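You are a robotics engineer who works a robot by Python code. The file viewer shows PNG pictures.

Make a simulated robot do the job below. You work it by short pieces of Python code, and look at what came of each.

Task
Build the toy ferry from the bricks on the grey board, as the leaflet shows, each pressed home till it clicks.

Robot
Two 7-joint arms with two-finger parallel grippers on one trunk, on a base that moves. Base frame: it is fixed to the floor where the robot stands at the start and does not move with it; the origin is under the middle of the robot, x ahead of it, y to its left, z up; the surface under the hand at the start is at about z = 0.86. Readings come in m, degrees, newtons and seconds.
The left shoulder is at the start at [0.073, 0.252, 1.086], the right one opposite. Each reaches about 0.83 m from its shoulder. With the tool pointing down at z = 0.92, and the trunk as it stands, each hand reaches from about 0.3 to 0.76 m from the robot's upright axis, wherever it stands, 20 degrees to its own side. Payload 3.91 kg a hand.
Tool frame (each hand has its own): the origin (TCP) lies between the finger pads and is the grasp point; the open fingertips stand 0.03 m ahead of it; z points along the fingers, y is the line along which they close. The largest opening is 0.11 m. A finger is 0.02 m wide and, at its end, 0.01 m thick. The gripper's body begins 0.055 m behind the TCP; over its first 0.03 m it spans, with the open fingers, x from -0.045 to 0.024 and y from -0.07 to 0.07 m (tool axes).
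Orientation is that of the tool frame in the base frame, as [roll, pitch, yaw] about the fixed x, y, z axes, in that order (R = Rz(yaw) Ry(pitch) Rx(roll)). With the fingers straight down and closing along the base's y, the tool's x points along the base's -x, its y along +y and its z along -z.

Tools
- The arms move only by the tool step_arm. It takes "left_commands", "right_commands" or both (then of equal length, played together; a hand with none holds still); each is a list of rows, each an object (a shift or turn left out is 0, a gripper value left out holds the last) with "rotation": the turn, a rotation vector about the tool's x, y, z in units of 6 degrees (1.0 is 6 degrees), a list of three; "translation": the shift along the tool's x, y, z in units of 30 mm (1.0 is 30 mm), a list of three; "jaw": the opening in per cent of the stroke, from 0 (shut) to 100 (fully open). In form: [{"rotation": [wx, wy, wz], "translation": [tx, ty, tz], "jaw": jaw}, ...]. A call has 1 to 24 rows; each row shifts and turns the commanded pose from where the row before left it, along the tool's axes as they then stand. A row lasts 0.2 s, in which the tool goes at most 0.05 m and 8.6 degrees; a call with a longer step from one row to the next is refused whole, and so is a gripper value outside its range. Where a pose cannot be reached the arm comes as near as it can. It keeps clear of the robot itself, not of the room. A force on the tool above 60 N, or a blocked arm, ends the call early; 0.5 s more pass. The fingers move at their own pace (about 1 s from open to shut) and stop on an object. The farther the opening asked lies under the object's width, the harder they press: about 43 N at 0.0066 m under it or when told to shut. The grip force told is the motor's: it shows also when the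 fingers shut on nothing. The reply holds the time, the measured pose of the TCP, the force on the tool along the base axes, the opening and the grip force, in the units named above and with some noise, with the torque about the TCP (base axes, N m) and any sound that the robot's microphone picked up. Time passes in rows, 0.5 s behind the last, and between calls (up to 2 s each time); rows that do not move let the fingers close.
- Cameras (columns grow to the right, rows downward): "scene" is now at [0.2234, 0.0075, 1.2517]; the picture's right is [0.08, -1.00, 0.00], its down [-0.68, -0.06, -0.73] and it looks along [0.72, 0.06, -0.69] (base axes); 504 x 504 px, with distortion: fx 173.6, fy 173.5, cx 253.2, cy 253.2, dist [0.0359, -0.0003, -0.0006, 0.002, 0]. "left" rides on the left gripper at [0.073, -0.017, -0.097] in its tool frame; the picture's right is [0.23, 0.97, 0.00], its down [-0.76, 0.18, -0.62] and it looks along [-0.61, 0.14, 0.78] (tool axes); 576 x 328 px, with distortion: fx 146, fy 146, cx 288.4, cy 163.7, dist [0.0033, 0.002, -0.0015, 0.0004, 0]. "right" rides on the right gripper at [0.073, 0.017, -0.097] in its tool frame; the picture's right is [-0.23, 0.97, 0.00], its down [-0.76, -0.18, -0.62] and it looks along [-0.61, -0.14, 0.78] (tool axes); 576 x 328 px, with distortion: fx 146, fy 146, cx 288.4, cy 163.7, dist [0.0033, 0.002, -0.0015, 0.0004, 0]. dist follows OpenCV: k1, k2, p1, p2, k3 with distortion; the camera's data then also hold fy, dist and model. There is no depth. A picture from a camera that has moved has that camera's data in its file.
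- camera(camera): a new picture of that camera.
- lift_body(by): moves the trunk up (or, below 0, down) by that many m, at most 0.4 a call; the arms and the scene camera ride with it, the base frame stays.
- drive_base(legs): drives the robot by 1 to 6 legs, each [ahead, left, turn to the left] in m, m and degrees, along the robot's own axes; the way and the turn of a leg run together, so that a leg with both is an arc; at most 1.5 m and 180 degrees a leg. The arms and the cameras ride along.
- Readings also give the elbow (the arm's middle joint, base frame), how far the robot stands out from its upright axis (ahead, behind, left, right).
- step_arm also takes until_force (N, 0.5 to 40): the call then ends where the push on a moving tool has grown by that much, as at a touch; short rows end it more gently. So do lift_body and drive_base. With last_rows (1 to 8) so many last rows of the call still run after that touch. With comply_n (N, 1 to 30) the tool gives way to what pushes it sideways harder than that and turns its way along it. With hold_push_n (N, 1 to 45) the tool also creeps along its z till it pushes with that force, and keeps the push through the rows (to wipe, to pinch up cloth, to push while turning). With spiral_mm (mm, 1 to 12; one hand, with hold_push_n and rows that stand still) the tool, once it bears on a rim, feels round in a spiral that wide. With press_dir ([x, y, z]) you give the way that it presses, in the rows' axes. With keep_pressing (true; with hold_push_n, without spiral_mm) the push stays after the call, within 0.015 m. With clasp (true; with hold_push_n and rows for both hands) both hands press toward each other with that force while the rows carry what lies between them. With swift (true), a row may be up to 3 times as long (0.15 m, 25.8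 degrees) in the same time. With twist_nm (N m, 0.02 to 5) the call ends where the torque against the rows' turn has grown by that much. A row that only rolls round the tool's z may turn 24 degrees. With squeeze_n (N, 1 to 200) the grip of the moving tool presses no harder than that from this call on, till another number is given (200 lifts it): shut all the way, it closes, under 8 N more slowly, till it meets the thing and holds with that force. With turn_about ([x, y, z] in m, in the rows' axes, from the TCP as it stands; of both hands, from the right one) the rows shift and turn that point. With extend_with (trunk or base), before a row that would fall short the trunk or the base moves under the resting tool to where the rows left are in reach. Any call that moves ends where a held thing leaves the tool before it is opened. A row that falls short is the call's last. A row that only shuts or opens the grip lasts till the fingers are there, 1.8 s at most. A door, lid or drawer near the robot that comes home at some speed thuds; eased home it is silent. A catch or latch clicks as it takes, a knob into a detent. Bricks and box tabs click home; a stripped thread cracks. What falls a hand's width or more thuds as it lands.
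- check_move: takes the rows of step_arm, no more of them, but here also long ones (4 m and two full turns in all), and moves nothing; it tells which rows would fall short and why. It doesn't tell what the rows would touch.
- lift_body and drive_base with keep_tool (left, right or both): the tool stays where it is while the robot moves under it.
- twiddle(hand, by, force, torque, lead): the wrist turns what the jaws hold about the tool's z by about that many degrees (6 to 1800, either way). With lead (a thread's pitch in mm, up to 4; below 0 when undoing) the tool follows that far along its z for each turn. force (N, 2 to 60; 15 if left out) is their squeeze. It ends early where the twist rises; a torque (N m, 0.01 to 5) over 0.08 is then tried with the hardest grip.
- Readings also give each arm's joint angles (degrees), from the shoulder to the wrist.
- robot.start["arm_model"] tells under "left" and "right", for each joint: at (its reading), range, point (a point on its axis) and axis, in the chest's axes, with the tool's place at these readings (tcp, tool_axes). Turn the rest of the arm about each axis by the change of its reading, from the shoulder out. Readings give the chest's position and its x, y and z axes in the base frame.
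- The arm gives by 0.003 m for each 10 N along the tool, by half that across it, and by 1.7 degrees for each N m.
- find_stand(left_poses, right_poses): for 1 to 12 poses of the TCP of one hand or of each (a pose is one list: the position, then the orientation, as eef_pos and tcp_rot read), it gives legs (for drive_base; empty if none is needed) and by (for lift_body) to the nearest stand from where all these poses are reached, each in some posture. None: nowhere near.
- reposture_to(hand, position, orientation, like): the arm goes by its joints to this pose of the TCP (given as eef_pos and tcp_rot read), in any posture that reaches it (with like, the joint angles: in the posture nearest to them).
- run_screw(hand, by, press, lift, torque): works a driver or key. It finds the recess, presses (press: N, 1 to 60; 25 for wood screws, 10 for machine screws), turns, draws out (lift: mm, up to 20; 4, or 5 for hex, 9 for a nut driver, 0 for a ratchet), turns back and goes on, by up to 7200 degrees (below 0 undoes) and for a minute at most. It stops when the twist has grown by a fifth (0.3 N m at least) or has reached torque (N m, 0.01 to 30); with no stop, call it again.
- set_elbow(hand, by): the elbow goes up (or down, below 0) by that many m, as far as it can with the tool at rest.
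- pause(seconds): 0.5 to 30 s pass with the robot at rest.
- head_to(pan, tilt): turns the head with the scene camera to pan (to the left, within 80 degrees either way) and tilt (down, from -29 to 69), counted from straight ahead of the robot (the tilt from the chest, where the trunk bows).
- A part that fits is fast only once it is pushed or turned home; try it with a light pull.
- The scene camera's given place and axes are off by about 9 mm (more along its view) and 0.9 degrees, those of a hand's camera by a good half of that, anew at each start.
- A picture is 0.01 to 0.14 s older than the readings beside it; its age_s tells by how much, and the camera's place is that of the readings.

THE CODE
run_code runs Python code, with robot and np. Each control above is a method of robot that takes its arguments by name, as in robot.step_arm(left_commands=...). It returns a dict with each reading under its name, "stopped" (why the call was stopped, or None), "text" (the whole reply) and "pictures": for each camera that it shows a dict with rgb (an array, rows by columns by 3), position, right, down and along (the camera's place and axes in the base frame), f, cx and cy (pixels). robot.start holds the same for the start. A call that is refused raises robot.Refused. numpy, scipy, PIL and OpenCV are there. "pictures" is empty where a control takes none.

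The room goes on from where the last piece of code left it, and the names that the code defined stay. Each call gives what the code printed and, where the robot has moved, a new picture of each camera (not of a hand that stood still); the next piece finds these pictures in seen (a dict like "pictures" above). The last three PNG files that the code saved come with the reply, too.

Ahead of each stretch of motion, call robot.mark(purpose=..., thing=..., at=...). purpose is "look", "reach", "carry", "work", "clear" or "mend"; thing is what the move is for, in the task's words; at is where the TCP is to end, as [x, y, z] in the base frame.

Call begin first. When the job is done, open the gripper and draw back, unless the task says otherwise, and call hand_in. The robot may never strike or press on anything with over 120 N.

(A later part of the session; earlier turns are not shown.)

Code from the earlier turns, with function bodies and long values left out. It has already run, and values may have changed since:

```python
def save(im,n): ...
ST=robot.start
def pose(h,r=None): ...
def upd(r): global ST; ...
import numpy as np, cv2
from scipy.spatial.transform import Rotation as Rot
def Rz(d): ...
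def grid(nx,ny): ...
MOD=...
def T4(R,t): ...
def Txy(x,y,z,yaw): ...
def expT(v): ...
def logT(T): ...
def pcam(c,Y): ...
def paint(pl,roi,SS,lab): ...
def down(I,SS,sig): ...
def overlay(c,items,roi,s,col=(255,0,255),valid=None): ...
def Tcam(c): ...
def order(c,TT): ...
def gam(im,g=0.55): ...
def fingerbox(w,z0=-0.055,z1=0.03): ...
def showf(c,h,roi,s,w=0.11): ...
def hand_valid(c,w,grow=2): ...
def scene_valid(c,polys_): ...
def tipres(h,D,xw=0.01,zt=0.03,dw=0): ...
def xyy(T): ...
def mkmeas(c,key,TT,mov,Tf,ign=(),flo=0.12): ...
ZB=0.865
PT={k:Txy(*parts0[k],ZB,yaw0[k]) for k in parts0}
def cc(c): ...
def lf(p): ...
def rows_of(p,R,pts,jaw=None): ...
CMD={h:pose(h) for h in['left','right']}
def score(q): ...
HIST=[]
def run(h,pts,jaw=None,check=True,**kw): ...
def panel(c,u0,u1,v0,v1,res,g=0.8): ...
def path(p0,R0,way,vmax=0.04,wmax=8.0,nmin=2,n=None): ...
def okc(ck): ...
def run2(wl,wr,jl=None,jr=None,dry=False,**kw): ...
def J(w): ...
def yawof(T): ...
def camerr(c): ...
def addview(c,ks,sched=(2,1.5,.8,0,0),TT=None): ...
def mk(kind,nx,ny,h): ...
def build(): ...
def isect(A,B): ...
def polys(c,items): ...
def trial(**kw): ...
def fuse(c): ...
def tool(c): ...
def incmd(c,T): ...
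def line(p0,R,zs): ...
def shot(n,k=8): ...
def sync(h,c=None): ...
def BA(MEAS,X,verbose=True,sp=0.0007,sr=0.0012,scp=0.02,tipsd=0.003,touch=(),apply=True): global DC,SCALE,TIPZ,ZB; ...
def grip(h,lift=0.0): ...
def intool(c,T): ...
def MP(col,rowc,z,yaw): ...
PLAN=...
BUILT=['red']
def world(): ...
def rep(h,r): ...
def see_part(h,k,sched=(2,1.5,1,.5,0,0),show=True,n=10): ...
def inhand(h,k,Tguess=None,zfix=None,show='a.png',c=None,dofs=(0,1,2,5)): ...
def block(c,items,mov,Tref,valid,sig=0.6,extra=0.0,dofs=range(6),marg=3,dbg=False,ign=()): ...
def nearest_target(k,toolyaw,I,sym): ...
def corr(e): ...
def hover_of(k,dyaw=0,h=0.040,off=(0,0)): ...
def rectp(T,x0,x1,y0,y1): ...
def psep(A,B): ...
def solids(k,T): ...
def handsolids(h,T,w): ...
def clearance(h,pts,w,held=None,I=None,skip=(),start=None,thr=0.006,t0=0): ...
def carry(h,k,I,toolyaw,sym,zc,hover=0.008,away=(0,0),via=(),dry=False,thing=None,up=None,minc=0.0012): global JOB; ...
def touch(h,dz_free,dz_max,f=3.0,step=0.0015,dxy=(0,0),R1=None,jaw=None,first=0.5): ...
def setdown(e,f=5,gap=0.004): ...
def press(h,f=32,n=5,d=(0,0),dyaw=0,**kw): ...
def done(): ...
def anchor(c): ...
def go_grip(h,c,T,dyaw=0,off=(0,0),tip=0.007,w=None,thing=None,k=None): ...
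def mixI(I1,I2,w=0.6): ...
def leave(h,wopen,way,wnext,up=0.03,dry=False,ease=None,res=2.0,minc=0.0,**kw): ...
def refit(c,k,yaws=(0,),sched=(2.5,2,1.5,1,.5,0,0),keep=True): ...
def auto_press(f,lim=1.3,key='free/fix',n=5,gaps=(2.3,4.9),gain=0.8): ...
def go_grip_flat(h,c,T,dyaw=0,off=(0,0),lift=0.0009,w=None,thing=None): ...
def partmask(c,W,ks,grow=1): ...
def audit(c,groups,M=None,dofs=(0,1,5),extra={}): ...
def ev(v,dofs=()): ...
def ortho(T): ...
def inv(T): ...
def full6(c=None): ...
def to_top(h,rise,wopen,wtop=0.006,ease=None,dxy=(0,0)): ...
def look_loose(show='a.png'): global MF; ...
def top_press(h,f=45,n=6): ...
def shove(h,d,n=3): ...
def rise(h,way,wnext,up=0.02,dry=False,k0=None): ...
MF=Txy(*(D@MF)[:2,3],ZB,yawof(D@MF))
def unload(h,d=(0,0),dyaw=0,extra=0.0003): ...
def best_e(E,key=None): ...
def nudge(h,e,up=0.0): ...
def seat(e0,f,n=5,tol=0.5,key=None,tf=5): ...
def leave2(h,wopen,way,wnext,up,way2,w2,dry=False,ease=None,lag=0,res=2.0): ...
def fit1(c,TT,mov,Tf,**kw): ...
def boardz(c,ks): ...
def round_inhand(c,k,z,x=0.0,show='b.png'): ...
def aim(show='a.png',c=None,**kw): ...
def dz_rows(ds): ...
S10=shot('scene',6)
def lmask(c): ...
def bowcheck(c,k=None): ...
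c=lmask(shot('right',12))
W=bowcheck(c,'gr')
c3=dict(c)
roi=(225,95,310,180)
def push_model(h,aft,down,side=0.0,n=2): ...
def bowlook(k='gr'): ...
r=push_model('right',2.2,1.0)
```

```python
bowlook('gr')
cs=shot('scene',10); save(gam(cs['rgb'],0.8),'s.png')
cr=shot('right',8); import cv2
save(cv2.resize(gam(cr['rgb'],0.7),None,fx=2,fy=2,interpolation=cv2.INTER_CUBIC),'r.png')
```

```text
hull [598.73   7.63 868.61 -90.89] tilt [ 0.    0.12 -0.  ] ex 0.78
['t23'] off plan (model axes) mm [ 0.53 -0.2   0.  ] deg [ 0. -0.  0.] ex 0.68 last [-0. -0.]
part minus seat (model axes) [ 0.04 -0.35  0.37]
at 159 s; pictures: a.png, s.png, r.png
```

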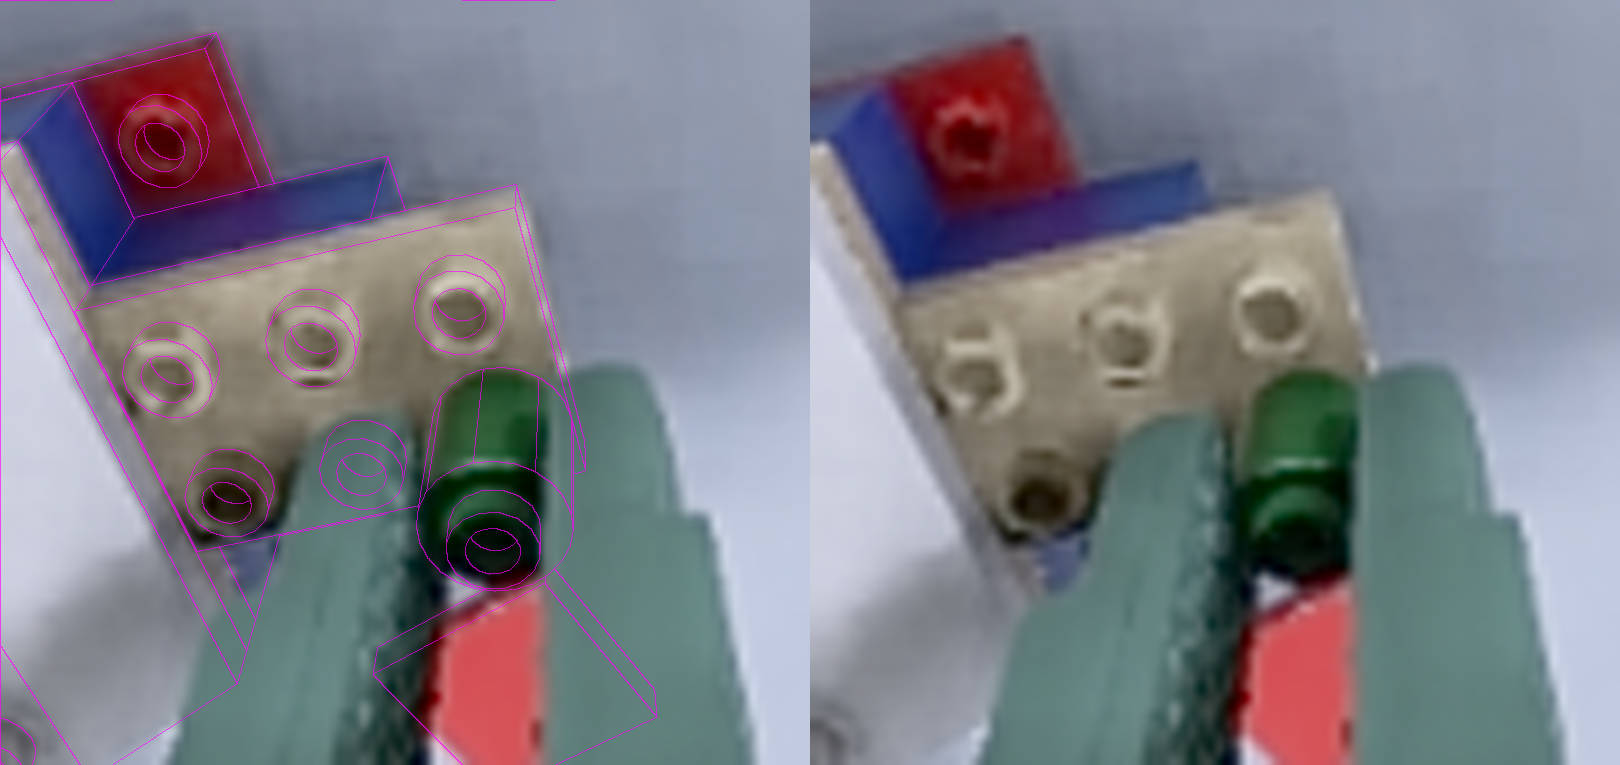

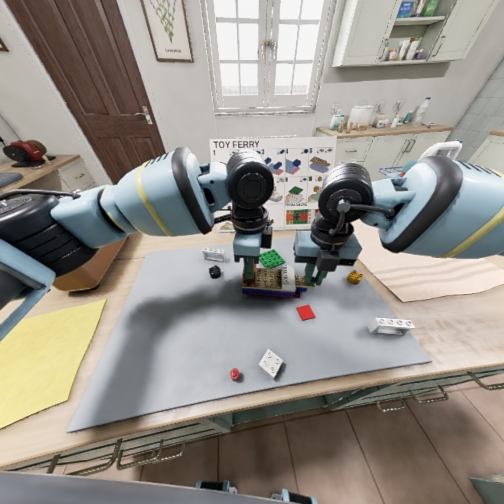

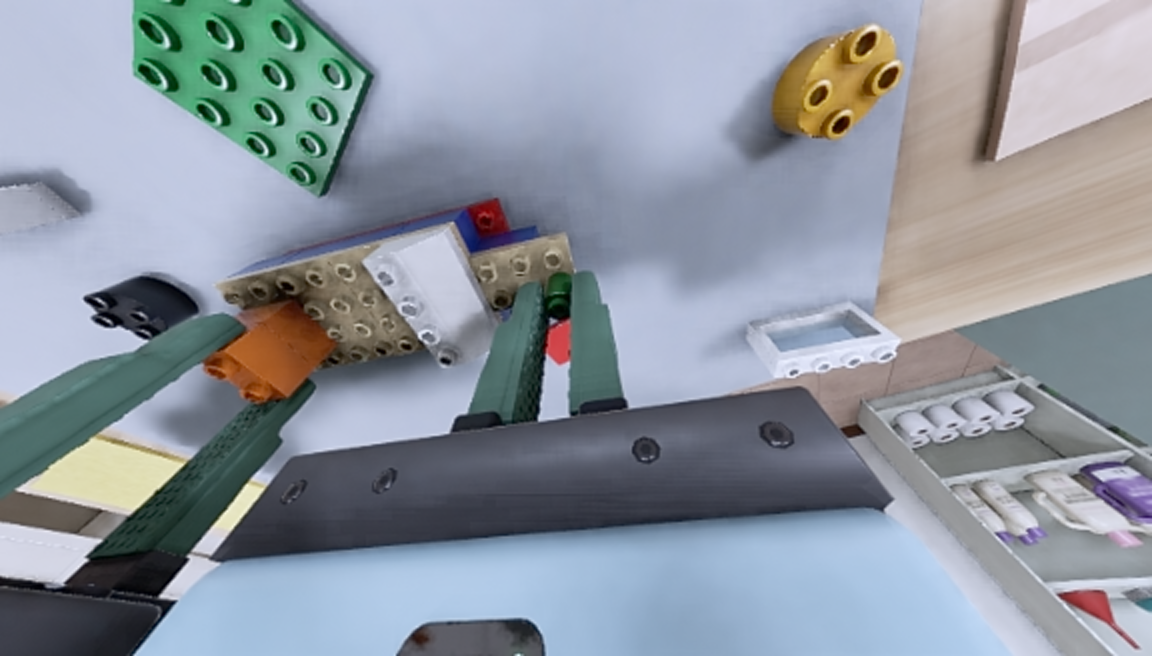

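```python
for h,t in HIST[-7:]:
    L=[l for l in t.split('\n') if not any(s in l for s in('joint','elbow','chest','trunk','robot x','stands out','tcp_rot','grasp_force','grip_width'))]
    print('---',h,' | '.join(L))
print(len(HIST)); print(ST['text'][-400:])
print(MOD['rr'], MOD['wA'], MOD['gp'], MOD['yr'], MOD['w22'],MOD['kr'],MOD['rt'])
for k in PLAN: print(k,np.round(xyy(PLAN[k]),1))
```

```text
0153,  0.0192],
       [ 0.    ,  0.0158,  0.0192],
       [-0.0041,  0.0153,  0.    ],
       [-0.0079,  0.0137,  0.    ],
       [-0.0079,  0.0137,  0.0192],
       [-0.0041,  0.0153,  0.0192],
       [-0.0079,  0.0137,  0.    ],
       [-0.0112,  0.0112,  0.    ],
       [-0.0112,  0.0112,  0.0192],
       [-0.0079,  0.0137,  0.0192],
       [-0.0112,  0.0112,  0.    ],
       [-0.0137,  0.0079,  0.    ],
       [-0.0137,  0.0079,  0.0192],
       [-0.0112,  0.0112,  0.0192],
       [-0.0137,  0.0079,  0.    ],
       [-0.0153,  0.0041,  0.    ],
       [-0.0153,  0.0041,  0.0192],
       [-0.0137,  0.0079,  0.0192],
       [-0.0153,  0.0041,  0.    ],
       [-0.0158,  0.    ,  0.    ],
       [-0.0158,  0.    ,  0.0192],
       [-0.0153,  0.0041,  0.0192],
       [-0.0158,  0.    ,  0.    ],
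       [-0.0153, -0.0041,  0.    ],
       [-0.0153, -0.0041,  0.0192],
       [-0.0158,  0.    ,  0.0192],
       [-0.0153, -0.0041,  0.    ],
       [-0.0137, -0.0079,  0.    ],
       [-0.0137, -0.0079,  0.0192],
       [-0.0153, -0.0041,  0.0192],
       [-0.0137, -0.0079,  0.    ],
       [-0.0112, -0.0112,  0.    ],
       [-0.0112, -0.0112,  0.0192],
       [-0.0137, -0.0079,  0.0192],
       [-0.0112, -0.0112,  0.    ],
       [-0.0079, -0.0137,  0.    ],
       [-0.0079, -0.0137,  0.0192],
       [-0.0112, -0.0112,  0.0192],
       [-0.0079, -0.0137,  0.    ],
       [-0.0041, -0.0153,  0.    ],
       [-0.0041, -0.0153,  0.0192],
       [-0.0079, -0.0137,  0.0192],
       [-0.0041, -0.0153,  0.    ],
       [-0.    , -0.0158,  0.    ],
       [-0.    , -0.0158,  0.0192],
       [-0.0041, -0.0153,  0.0192],
       [-0.    , -0.0158,  0.    ],
       [ 0.0041, -0.0153,  0.    ],
       [ 0.0041, -0.0153,  0.0192],
       [-0.    , -0.0158,  0.0192],
       [ 0.0041, -0.0153,  0.    ],
       [ 0.0079, -0.0137,  0.    ],
       [ 0.0079, -0.0137,  0.0192],
       [ 0.0041, -0.0153,  0.0192],
       [ 0.0079, -0.0137,  0.    ],
       [ 0.0112, -0.0112,  0.    ],
       [ 0.0112, -0.0112,  0.0192],
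       [ 0.0079, -0.0137,  0.0192],
       [ 0.0112, -0.0112,  0.    ],
       [ 0.0137, -0.0079,  0.    ],
       [ 0.0137, -0.0079,  0.0192],
       [ 0.0112, -0.0112,  0.0192],
       [ 0.0137, -0.0079,  0.    ],
       [ 0.0153, -0.0041,  0.    ],
       [ 0.0153, -0.0041,  0.0192],
       [ 0.0137, -0.0079,  0.0192],
       [ 0.0153, -0.0041,  0.    ],
       [ 0.0158,  0.    ,  0.    ],
       [ 0.0158,  0.    ,  0.0192],
       [ 0.0153, -0.0041,  0.0192],
       [ 0.0158,  0.    ,  0.0192],
       [ 0.0153,  0.0041,  0.0192],
       [ 0.0137,  0.0079,  0.0192],
       [ 0.0112,  0.0112,  0.0192],
       [ 0.0079,  0.0137,  0.0192],
       [ 0.0041,  0.0153,  0.0192],
       [ 0.    ,  0.0158,  0.0192],
       [-0.0041,  0.0153,  0.0192],
       [-0.0079,  0.0137,  0.0192],
       [-0.0112,  0.0112,  0.0192],
       [-0.0137,  0.0079,  0.0192],
       [-0.0153,  0.0041,  0.0192],
       [-0.0158,  0.    ,  0.0192],
       [-0.0153, -0.0041,  0.0192],
       [-0.0137, -0.0079,  0.0192],
       [-0.0112, -0.0112,  0.0192],
       [-0.0079, -0.0137,  0.0192],
       [-0.0041, -0.0153,  0.0192],
       [-0.    , -0.0158,  0.0192],
       [ 0.0041, -0.0153,  0.0192],
       [ 0.0079, -0.0137,  0.0192],
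       [ 0.0112, -0.0112,  0.0192],
       [ 0.0137, -0.0079,  0.0192],
       [ 0.0153, -0.0041,  0.0192]]), 'idx': array([  0,   4,   8,  12,  16,  20,  24,  28,  32,  36,  40,  44,  48,  52,  56,  60,  64,  68,  72,  76,  80,  84,  88,  92,  96, 120]), 'h': 0.0192, 'a': 0.01585, 'b': 0.01585, 'kind': 'round', 'N': array([[ 0.9914,  0.1305,  0.    ],
       [ 0.9239,  0.3827,  0.    ],
       [ 0.7934,  0.6088,  0.    ],
       [ 0.6088,  0.7934,  0.    ],
       [ 0.3827,  0.9239,  0.    ],
       [ 0.1305,  0.9914,  0.    ],
       [-0.1305,  0.9914,  0.    ],
       [-0.3827,  0.9239,  0.    ],
       [-0.6088,  0.7934,  0.    ],
       [-0.7934,  0.6088,  0.    ],
       [-0.9239,  0.3827,  0.    ],
       [-0.9914,  0.1305,  0.    ],
       [-0.9914, -0.1305,  0.    ],
       [-0.9239, -0.3827,  0.    ],
       [-0.7934, -0.6088,  0.    ],
       [-0.6088, -0.7934,  0.    ],
       [-0.3827, -0.9239,  0.    ],
       [-0.1305, -0.9914,  0.    ],
       [ 0.1305, -0.9914,  0.    ],
       [ 0.3827, -0.9239,  0.    ],
       [ 0.6088, -0.7934,  0.    ],
       [ 0.7934, -0.6088,  0.    ],
       [ 0.9239, -0.3827,  0.    ],
       [ 0.9914, -0.1305,  0.    ],
       [ 0.    ,  0.    ,  1.    ]]), 'P0': array([[ 0.0158,  0.    ,  0.    ],
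       [ 0.0153,  0.0041,  0.    ],
       [ 0.0137,  0.0079,  0.    ],
       [ 0.0112,  0.0112,  0.    ],
       [ 0.0079,  0.0137,  0.    ],
       [ 0.0041,  0.0153,  0.    ],
       [ 0.    ,  0.0158,  0.    ],
       [-0.0041,  0.0153,  0.    ],
       [-0.0079,  0.0137,  0.    ],
       [-0.0112,  0.0112,  0.    ],
       [-0.0137,  0.0079,  0.    ],
       [-0.0153,  0.0041,  0.    ],
       [-0.0158,  0.    ,  0.    ],
       [-0.0153, -0.0041,  0.    ],
       [-0.0137, -0.0079,  0.    ],
       [-0.0112, -0.0112,  0.    ],
       [-0.0079, -0.0137,  0.    ],
       [-0.0041, -0.0153,  0.    ],
       [-0.    , -0.0158,  0.    ],
       [ 0.0041, -0.0153,  0.    ],
       [ 0.0079, -0.0137,  0.    ],
       [ 0.0112, -0.0112,  0.    ],
       [ 0.0137, -0.0079,  0.    ],
       [ 0.0153, -0.0041,  0.    ],
       [ 0.0158,  0.    ,  0.0192]])} {'F': [(array([[-0.0158, -0.0158,  0.    ],
       [ 0.0158, -0.0158,  0.    ],
       [ 0.0158, -0.0158,  0.0064],
       [-0.0158, -0.0158,  0.0064]]), array([ 0., -1.,  0.]), 's0'), (array([[ 0.0158, -0.0158,  0.    ],
       [ 0.0158,  0.0158,  0.    ],
       [ 0.0158,  0.0158,  0.0064],
       [ 0.0158, -0.0158,  0.0064]]), array([1., 0., 0.]), 's1'), (array([[ 0.0158,  0.0158,  0.    ],
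       [-0.0158,  0.0158,  0.    ],
       [-0.0158,  0.0158,  0.0064],
       [ 0.0158,  0.0158,  0.0064]]), array([0., 1., 0.]), 's2'), (array([[-0.0158,  0.0158,  0.    ],
       [-0.0158, -0.0158,  0.    ],
       [-0.0158, -0.0158,  0.0064],
       [-0.0158,  0.0158,  0.0064]]), array([-1.,  0.,  0.]), 's3'), (array([[-0.0158, -0.0158,  0.0064],
       [ 0.0158, -0.0158,  0.0064],
       [ 0.0158,  0.0158,  0.0064],
       [-0.0158,  0.0158,  0.0064]]), array([0., 0., 1.]), 'top')], 'S': array([], shape=(0, 4, 16, 3), dtype=float64), 'V': array([[-0.0158, -0.0158,  0.    ],
       [ 0.0158, -0.0158,  0.    ],
       [ 0.0158, -0.0158,  0.0064],
       [-0.0158, -0.0158,  0.0064],
       [ 0.0158, -0.0158,  0.    ],
       [ 0.0158,  0.0158,  0.    ],
       [ 0.0158,  0.0158,  0.0064],
       [ 0.0158, -0.0158,  0.0064],
       [ 0.0158,  0.0158,  0.    ],
       [-0.0158,  0.0158,  0.    ],
       [-0.0158,  0.0158,  0.0064],
       [ 0.0158,  0.0158,  0.0064],
       [-0.0158,  0.0158,  0.    ],
       [-0.0158, -0.0158,  0.    ],
       [-0.0158, -0.0158,  0.0064],
       [-0.0158,  0.0158,  0.0064],
       [-0.0158, -0.0158,  0.0064],
       [ 0.0158, -0.0158,  0.0064],
       [ 0.0158,  0.0158,  0.0064],
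       [-0.0158,  0.0158,  0.0064]]), 'idx': array([ 0,  4,  8, 12, 16, 20]), 'h': 0.0064, 'a': 0.01585, 'b': 0.01585, 'kind': 'tile', 'N': array([[ 0., -1.,  0.],
       [ 1.,  0.,  0.],
       [ 0.,  1.,  0.],
       [-1.,  0.,  0.],
       [ 0.,  0.,  1.]]), 'P0': array([[-0.0158, -0.0158,  0.    ],
       [ 0.0158, -0.0158,  0.    ],
       [ 0.0158,  0.0158,  0.    ],
       [-0.0158,  0.0158,  0.    ],
       [-0.0158, -0.0158,  0.0064]])}
red [0. 0. 0. 0.]
bA [-16.   16.    6.4   0. ]
bD [-16.  -16.    6.4 180. ]
bB [32.   0.   6.4 90. ]
bC [-64.    0.    6.4  90. ]
b22 [64.   0.   6.4 90. ]
tA [-48.    0.   25.6  90. ]
tB [16.   0.  25.6 90. ]
t23 [72.   0.  25.6  0. ]
o22 [-64.   0.  32.  90.]
ws [32.  0. 32.  0.]
os [-64.    0.   51.2 180. ]
rr [88.  8. 32.  0.]
gr [88. -8. 32.  0.]
wA [-16.  24.  32.   0.]
wB [-16. -24.  32.   0.]
gp [-16.    0.   70.4   0. ]
yr [-32.    0.   76.8   0. ]
w22 [ 0.   0.  76.8  0. ]
kr [-32.   0.  96.   0.]
rt [ 0.  0. 96.  0.]
at 159 s; pictures: none, as the robot has not moved
```

```python
robot.mark(purpose='work',thing='green round 1x1 brick',at=[0.5895,-0.081,0.941])
h='right'; d=MF[:3,:3]@np.array([2.0,0,2.5])/1e3; R=CMD[h][1]
rows=[{'translation':(R.T@d/0.03).tolist()}]+[{'translation':[0,0,0]}]*3
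r=upd(robot.step_arm(right_commands=rows)); CMD[h]=(CMD[h][0]+[d[0],d[1],0],R); HIST.append((h,r['text'])); rep(h,r)
print(r['right_mean force'],r['left_mean force'])
bowlook('gr')
```

```text
right t 159.4 p [589.2 -80.6 939. ] err [ 0.3 -0.7 -2.3] [ 0.07 -0.11 -0.12] F [0.7, -1.8, 0.0] M [-0.03, -0.03, -0.01] w 0.0142 g 43.1 j [123  30 -86 104 -87  94  75] | stopped: None []
[0.58, -1.07, -0.55] [-0.3, 1.24, 9.79]
hull [598.93   7.84 869.18 -90.89] tilt [ 0.11  0.2  -0.  ] ex 0.78
['t23'] off plan (model axes) mm [ 0.3 -0.3  0. ] deg [ 0. -0.  0.] ex 0.70 last [-0.  0.]
part minus seat (model axes) [ 0.03 -0.45  0.7 ]
at 159 s; pictures: scene, a.png
```

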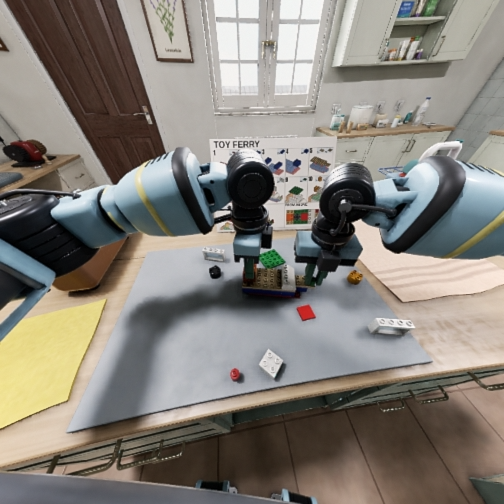

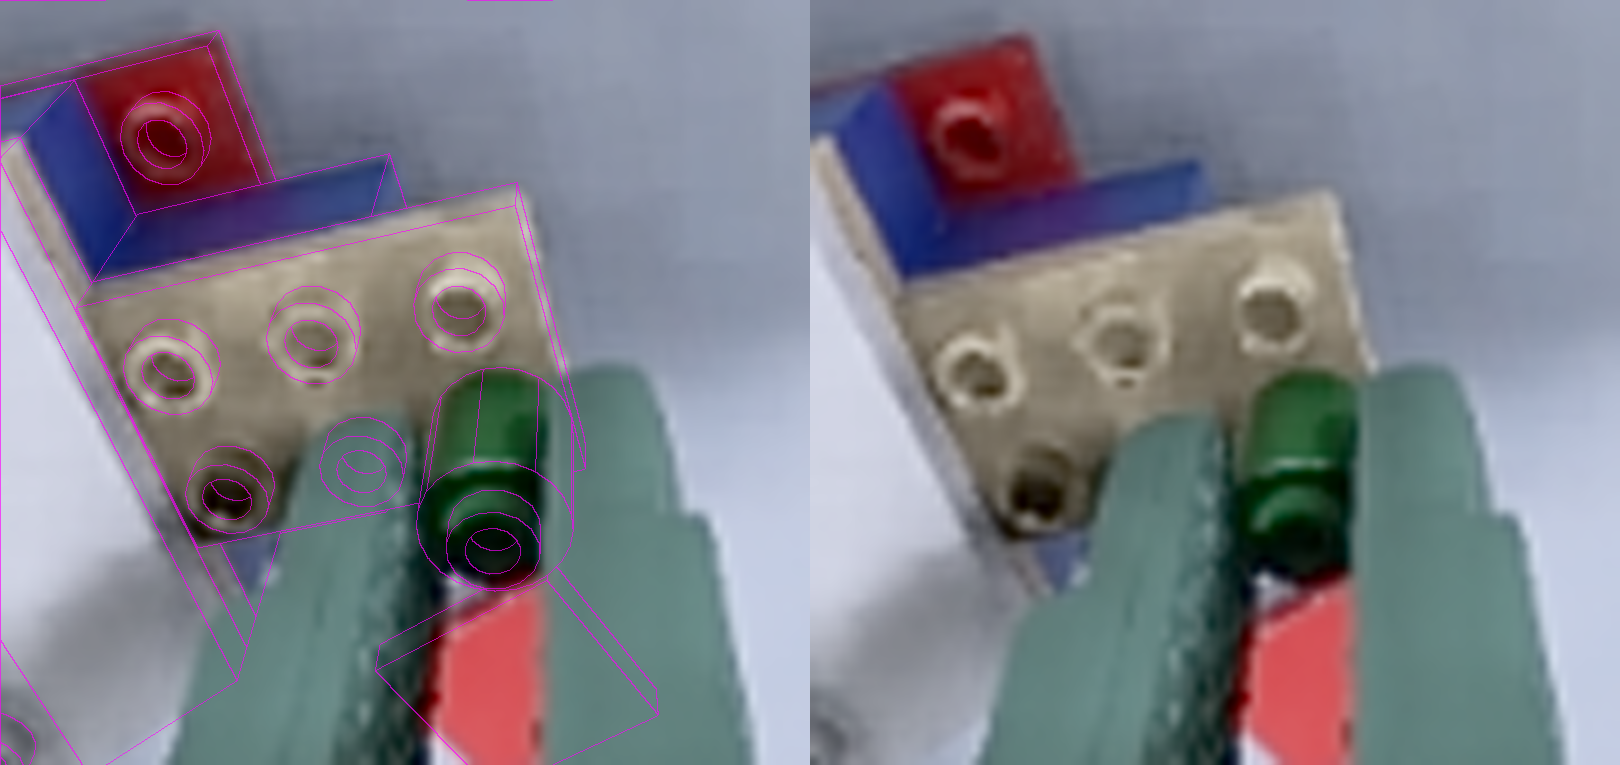

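```python
done(); print(BUILT)
T=PT['rr']; PT['rr']=Txy(T[0,3],T[1,3],ZB,-0.9)
hv=hover_of('rr',0,off=(0.0015,0)); print(hv[0])
R=hv[1]
way=[(np.array([0.455,-0.05,0.975]),R),(np.array([0.402,0.03,0.962]),R),(hv[0],R,0.025)]
leave('right',0.024,way,0.034,up=0.028,dry=True,ease=0)
ck=robot.check_move(right_commands=rows_of(*CMD['right'],[(np.array([0.455,-0.05,0.975]),R),(hv[0],R),(hv[0]-[0,0,0.033],R)])); print(ck['text'])
```

```text
['red', 'bA', 'bD', 'bC', 'bB', 'b22', 'tB', 'tA', 't23', 'o22', 'ws', 'os', 'gr']
[0.3984 0.0775 0.9396]
11 rows; near: {('tip', 'gr'): (np.float64(3.2), 1)}
12 every row is in reach
every row is in reach
at 159 s; pictures: scene
```

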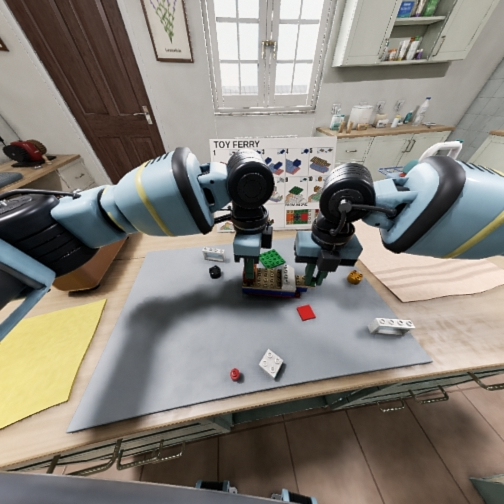

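```python
robot.mark(purpose='reach',thing='red round 1x1 brick',at=hv[0].tolist())
r=leave('right',0.024,way,0.034,up=0.028,ease=0)
print('left F',r['left_ft_force'])
c,T,T2=see_part('right','rr')
```

```text
11 rows; near: {('tip', 'gr'): (np.float64(3.2), 1)}
right t 162.5 p [399.4  77.6 940.9] err [1.  0.1 1.3] [ 0.3  0.1 -0.1] F [-0.6, -0.2, -0.2] M [-0.02, 0.01, -0.01] w 0.0344 g 0.0 j [125   4 -86 119 -84  91 116] | stopped: None []
left F [0.9, 1.0, 9.7]
rr moved [-0.1  0.7  0.   0. ] free z [-2.1  0.9 -4.2  0. ] rms 6.2 5.6 in tool [-2.48  0.06 71.27 -0.21 -0.1   0.16] cmd err [1.  0.5 1.7]
at 163 s; pictures: scene, right, a.png
```

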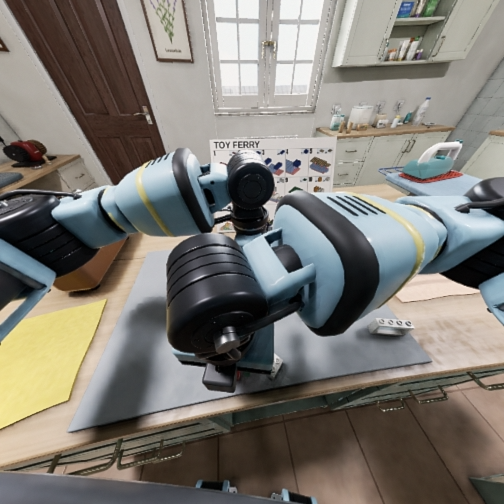

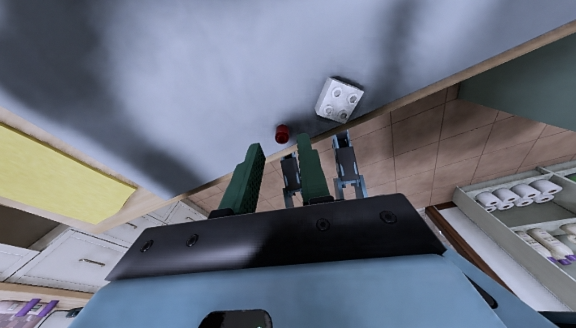

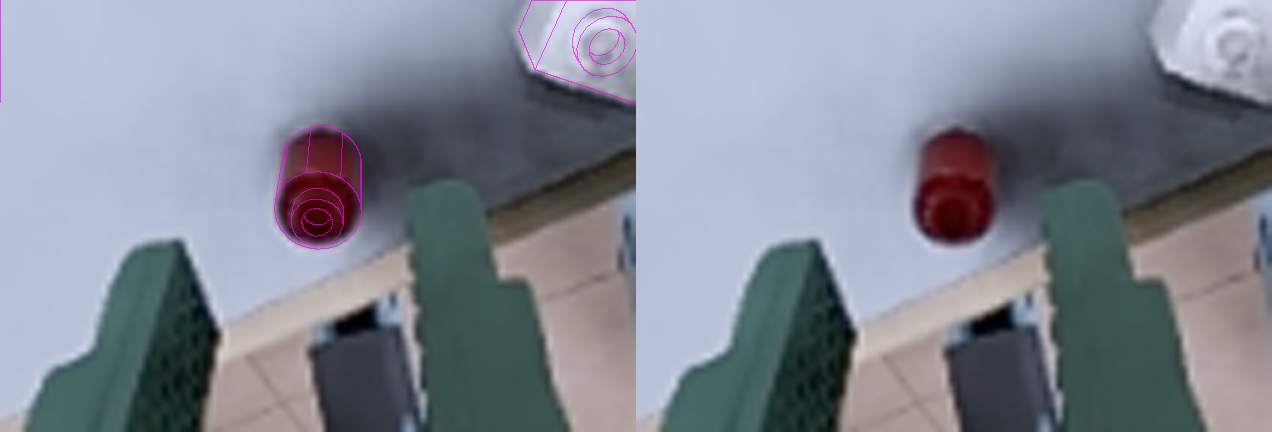

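```python
T=Txy(T[0,3],T[1,3],ZB,-0.9); PT['rr']=T
r=go_grip('right',c,T,0,off=(0.0015,0),tip=0.0075,thing='red round 1x1 brick')
cg=shot('right',12); print('tool z - ZB',(tool(cg)[2,3]-ZB)*1e3, intool(cg,T))
I=round_inhand(cg,'rr',0.0378,x=-0.0015); print(np.round(I[:3,3]*1e3,2)); print('left F',r['left_ft_force'])
```

```text
4 rows; near: {}
right t 164.2 p [397.5  77.4 907.6] err [-0.7 -0.8  0.5] [-0.2  0.  -0.2] F [0.4, -0.1, 0.4] M [0.0, 0.02, 0.01] w 0.0142 g 42.9 j [123   3 -91 119 -88  88 117] | stopped: None []
tool z - ZB 37.32165909448615 [-0.7  -0.87 37.32  0.3  -0.04  0.2 ]
rr [-2.   -0.   37.8   0.3  -0.03 -0.  ] ex 0.72
[-2.  -0.  37.8]
left F [1.1, 1.9, 9.7]
at 164 s; pictures: scene, right, b.png
```

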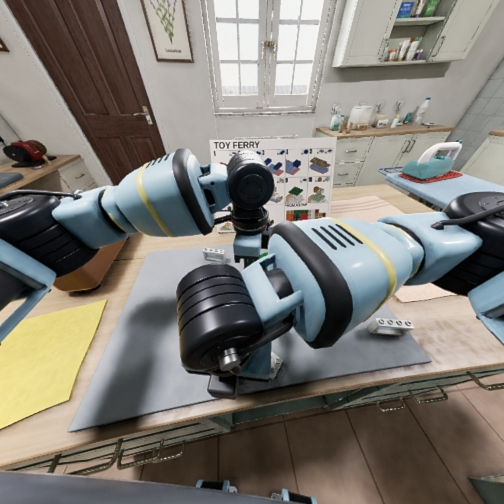

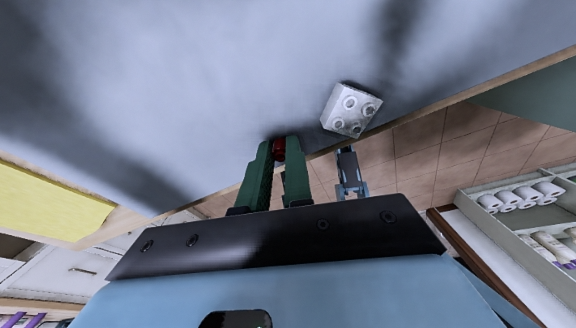

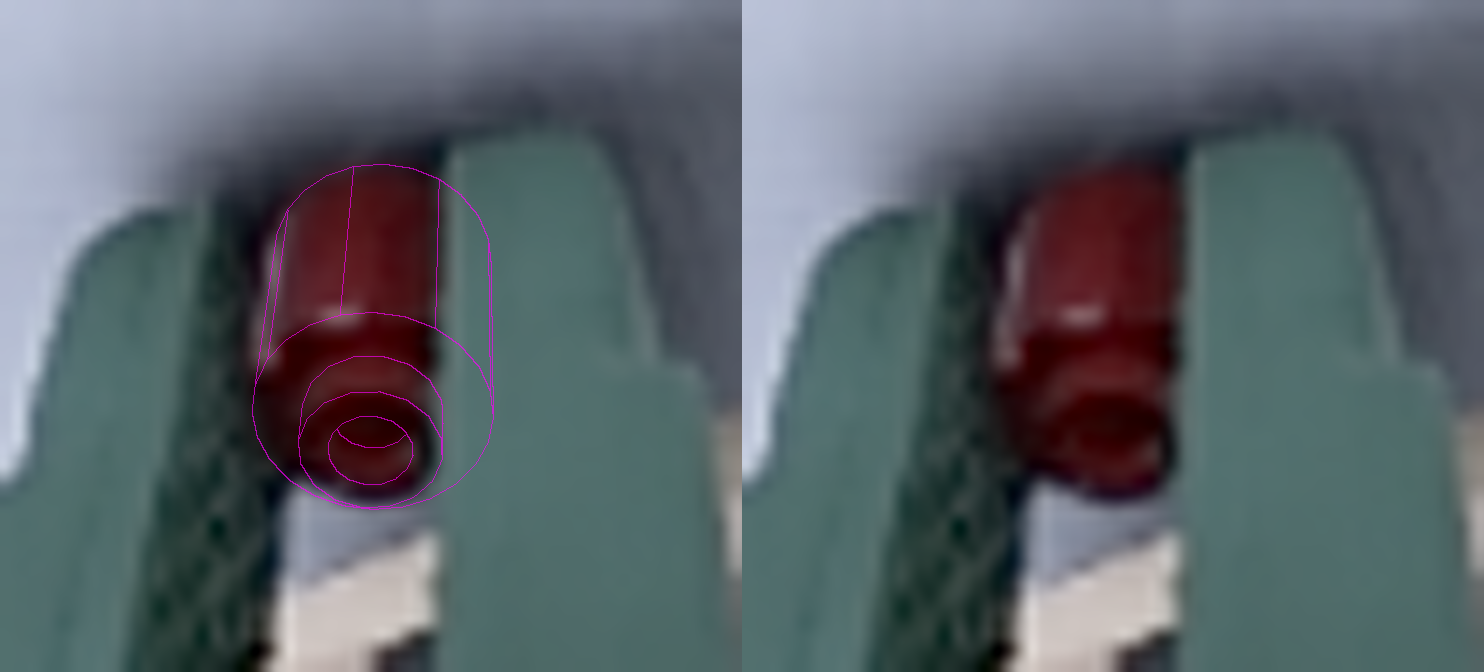

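```python
I[:3,3]=[-0.0018,0,0.0375]; anchor(cg); R=CMD['right'][1]
via=[(np.array([0.412,0.025,0.962]),R),(np.array([0.46,-0.055,0.974]),R)]
r=carry('right','rr',I,-0.9,90,0.067,hover=0.008,away=(0,0.0015),via=via,thing='red round 1x1 brick',up=0.025,minc=0.0008)
print('left F',r['left_ft_force'])
c=lmask(shot('right',12)); E=aim(c=c)
```

```text
12 rows; near: {('part', 'gr'): (np.float64(1.8), 10), ('tip', 'gr'): (np.float64(3.9), 11), ('part', 't23'): (np.float64(4.0), 11)}
right t 167.1 p [610.7 -79.3 947. ] err [ 1.3  1.  -0.5] [0.4  0.06 0.05] F [0.2, -0.2, 0.1] M [-0.01, 0.0, 0.02] w 0.0142 g 43.6 j [122  29 -85  98 -88  96  71] | stopped: None []
left F [0.0, 1.6, 10.0]
model moved [-0.73 -0.93  0.    0.03] free z [ 0.13 -0.23  0.28  0.02] ex 0.79 | part [-1.8   0.   37.5   0.3  -0.03 -0.  ] [-1.8  0.  37.5 -0. ] ex 0.00
   fix/fix target minus part [-3.48 -1.45 -7.63  0.02]
   free/fix target minus part [-3.32 -1.68 -7.36  0.04]
   free/free target minus part [-3.32 -1.68 -7.36  0.04]
at 167 s; pictures: scene, right, a.png
```

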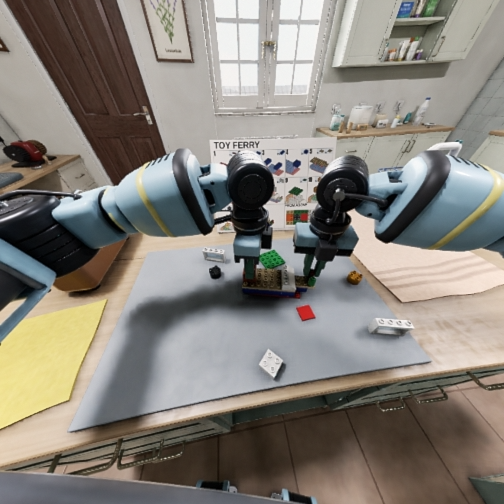

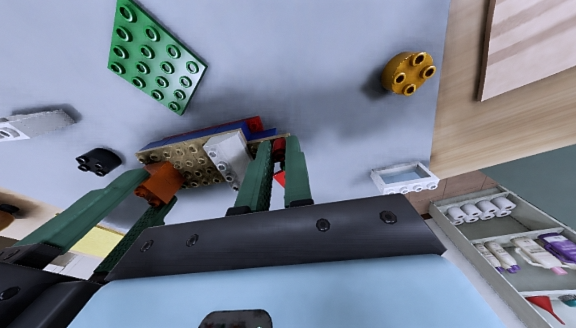

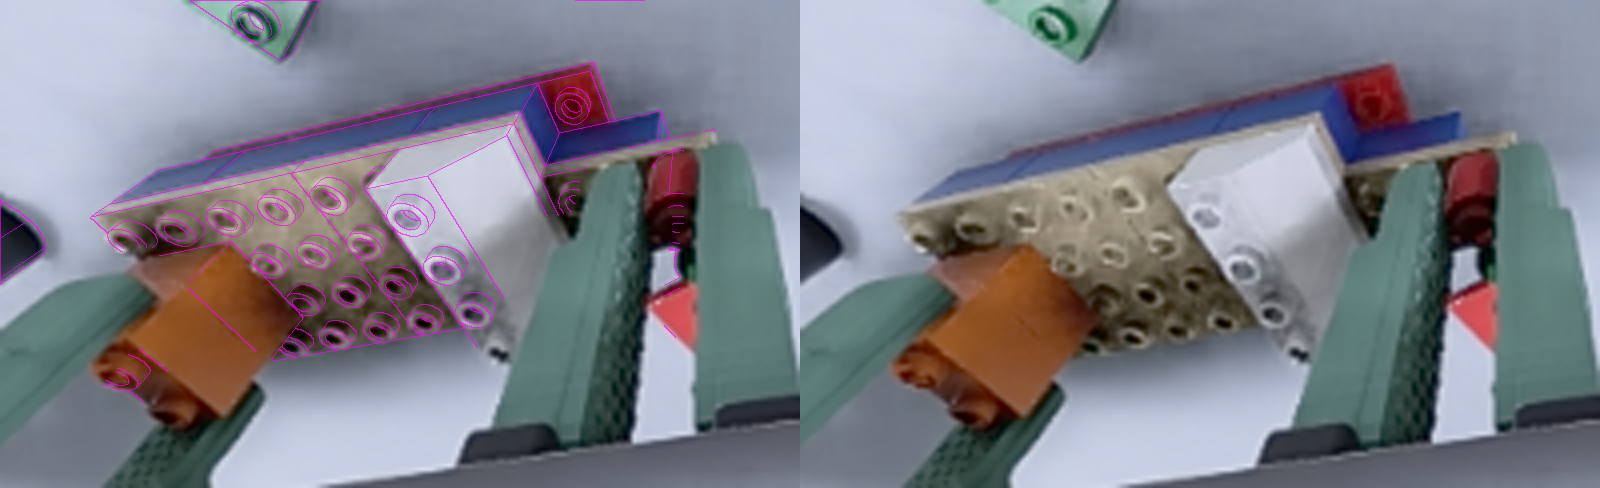

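```python
for z in(0.0372,0.0378):
    I2=round_inhand(JOB['c'],'rr',z,x=-0.0018,show='b.png' if z>0.0375 else None); print(z,np.round(I2[:3,3]*1e3,2))
W=bowcheck(JOB['c'],'rr')
```

```text
rr [-1.96  0.   37.2  -0.03 -0.05  0.  ] ex 0.83
0.0372 [-1.96  0.   37.2 ]
rr [-2.34  0.   37.8  -0.03 -0.05  0.  ] ex 0.84
0.0378 [-2.34  0.   37.8 ]
hull [598.87   6.77 870.11 -90.92] tilt [-0.08  0.15  0.  ] ex 0.79
['t23'] not seen
part minus seat (model axes) [-1.55  3.37  7.78]
at 167 s; pictures: b.png
```

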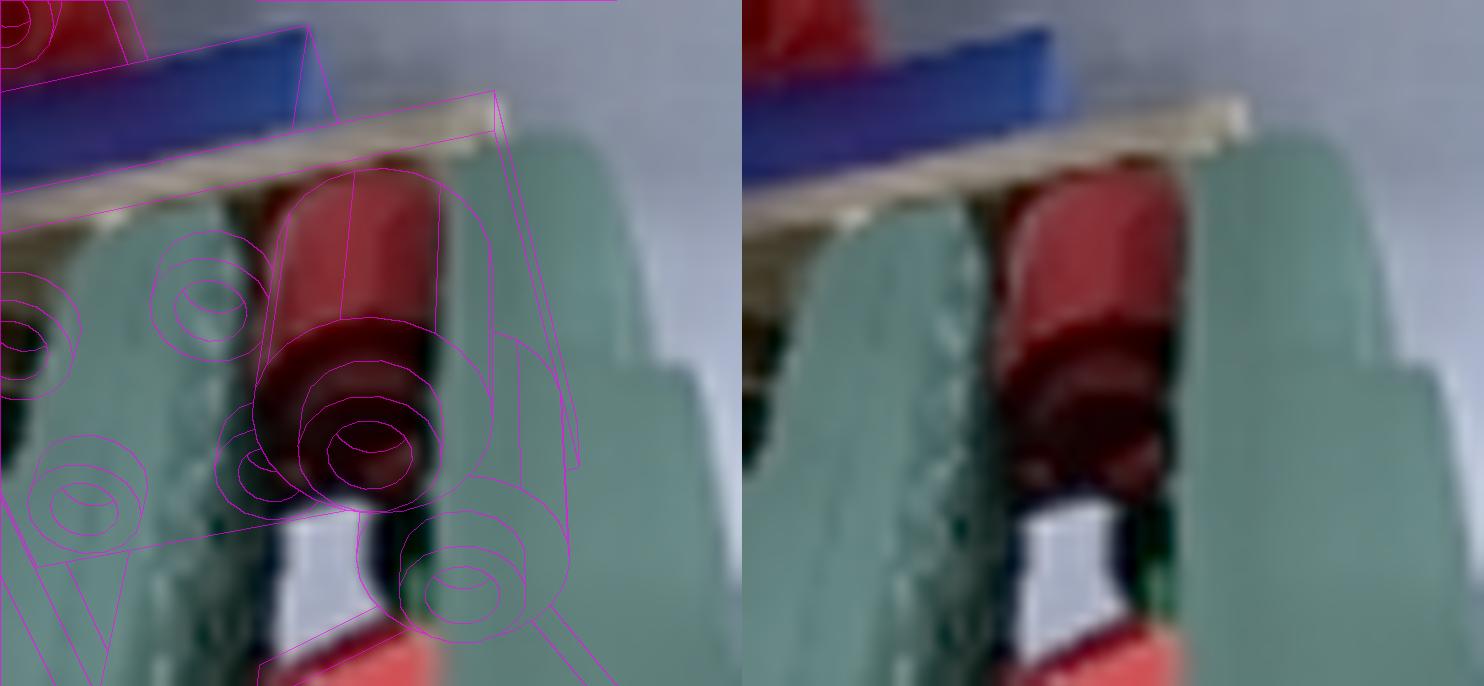

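```python
JOB['I'][:3,3]=[-0.0021,0,0.0375]
def shift(h,d,n=1,still=1,**kw):
    d=np.array(d,float)/1e3; R=CMD[h][1]
    rows=[{'translation':(R.T@d/n/0.03).tolist()}]*n+[{'translation':[0,0,0]}]*still
    r=upd(robot.step_arm(**{h+'_commands':rows},**kw)); CMD[h]=(CMD[h][0]+d,R); HIST.append((h,r['text'])); rep(h,r)
    o='left' if h=='right' else 'right'; print('   mean',r.get(h+'_mean force'),'other hand F',r[o+'_ft_force']); return r
p=CMD['right'][0]; robot.mark(purpose='work',thing='red round 1x1 brick',at=[p[0]-0.0033,p[1]-0.0017,0.9395])
r=shift('right',[-3.3,-1.7,-2.9],still=2)
def rrlook():
    c=lmask(shot('right',12)); E=aim(c=c,show=None); W=bowcheck(c,'rr'); c3=dict(c); c3['rgb']=gam(c['rgb'],0.6); roi=(225,105,315,180)
    save(np.hstack([overlay(c3,order(c,W),roi,9),overlay(c3,[],roi,9)]),'a.png'); return E
E=rrlook()
```

```text
right t 167.7 p [608.4 -81.7 943.5] err [ 2.3  0.3 -1.1] [0.4  0.06 0.05] F [-0.8, -0.8, -0.6] M [-0.01, 0.01, 0.01] w 0.0142 g 42.7 j [122  29 -85  99 -88  96  71] | stopped: None []
   mean [-0.15, 0.13, 0.2] other hand F [-0.7, 0.6, 10.8]
model moved [ 1.37 -0.29  0.   -0.01] free z [-0.21  0.43 -0.52 -0.03] ex 0.79 | part [-2.1  -0.   37.5   0.3  -0.03 -0.  ] [-2.1 -0.  37.5 -0. ] ex 0.00
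   fix/fix target minus part [ 0.66 -0.89 -3.78  0.06]
   free/fix target minus part [ 0.41 -0.46 -4.3   0.03]
   free/free target minus part [ 0.41 -0.46 -4.3   0.03]
hull [599.95   7.27 869.26 -91.  ] tilt [-0.03  0.25  0.  ] ex 0.79
['t23'] not seen
part minus seat (model axes) [-0.21 -0.3   4.93]
at 168 s; pictures: scene, right, a.png
```

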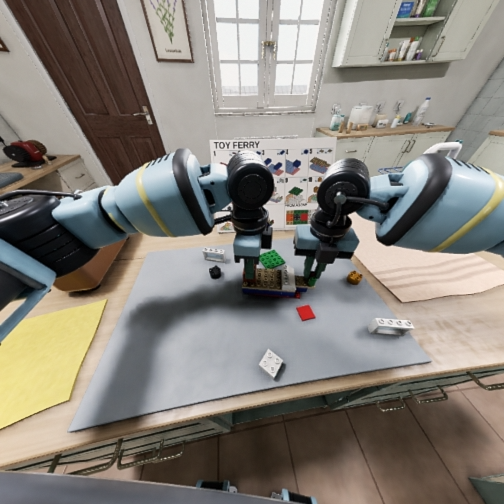

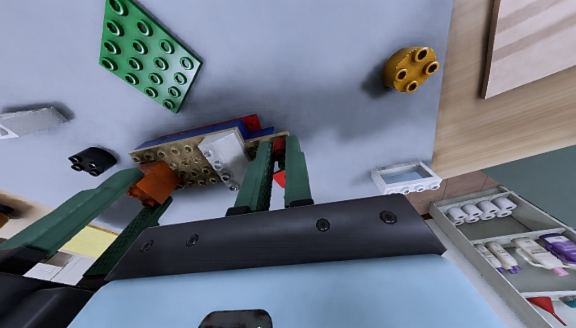

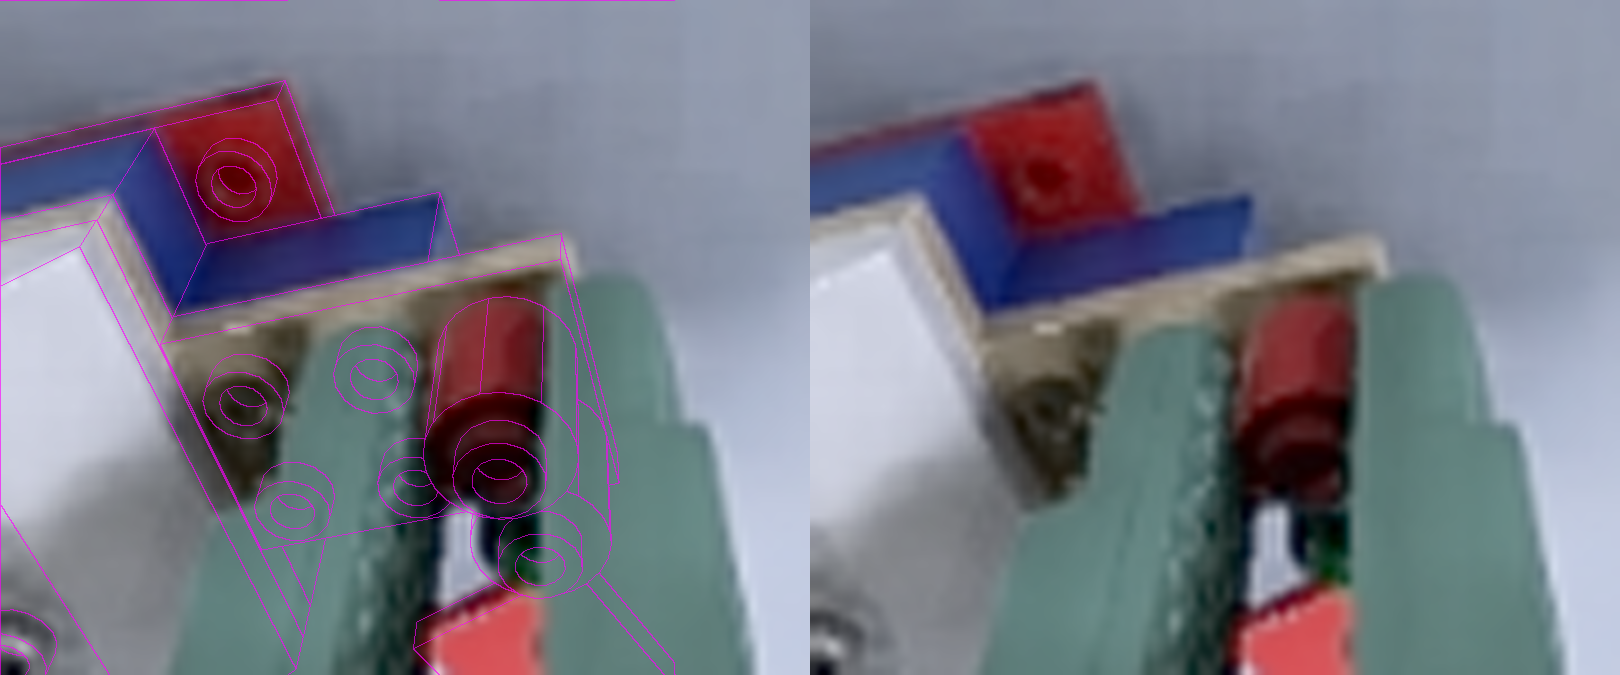

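```python
r=shift('right',[0.05,-0.4,-0.8],still=0) if False else None
h='right'; R=CMD[h][1]; ds=[np.array([0.05,-0.4,-0.6]),np.array([0,0,-0.9]),np.array([0,0,-0.9])]
rows=[{'translation':(R.T@d/30).tolist()} for d in ds]+[{'translation':[0,0,0]}]*2
r=upd(robot.step_arm(right_commands=rows)); CMD[h]=(CMD[h][0]+sum(ds)/1e3,R); HIST.append((h,r['text'])); rep(h,r); print(r['right_mean force'],r['left_mean force'])
E=rrlook()
```

```text
right t 168.8 p [607.  -80.8 942.9] err [0.8 1.6 0.7] [ 0.1  -0.04 -0.05] F [0.5, -2.6, 1.6] M [-0.11, -0.02, 0.0] w 0.0142 g 42.5 j [122  29 -85  99 -88  96  71] | stopped: None ['heard: pop']
[0.57, -1.02, 2.78] [0.14, 1.62, 9.5]
model moved [-1.35  1.3   0.   -0.02] free z [ 0.04 -0.08  0.1   0.  ] ex 0.79 | part [-2.1   0.   37.5   0.3  -0.03 -0.  ] [-2.1  0.  37.5 -0. ] ex 0.00
   fix/fix target minus part [-0.02  0.91 -3.51  0.09]
   free/fix target minus part [ 0.03  0.83 -3.41  0.09]
   free/free target minus part [ 0.03  0.83 -3.41  0.09]
hull [598.87   7.67 870.16 -90.98] tilt [-0.14  0.08  0.  ] ex 0.79
['t23'] not seen
part minus seat (model axes) [0.81 0.   3.49]
at 169 s; pictures: scene, a.png
```

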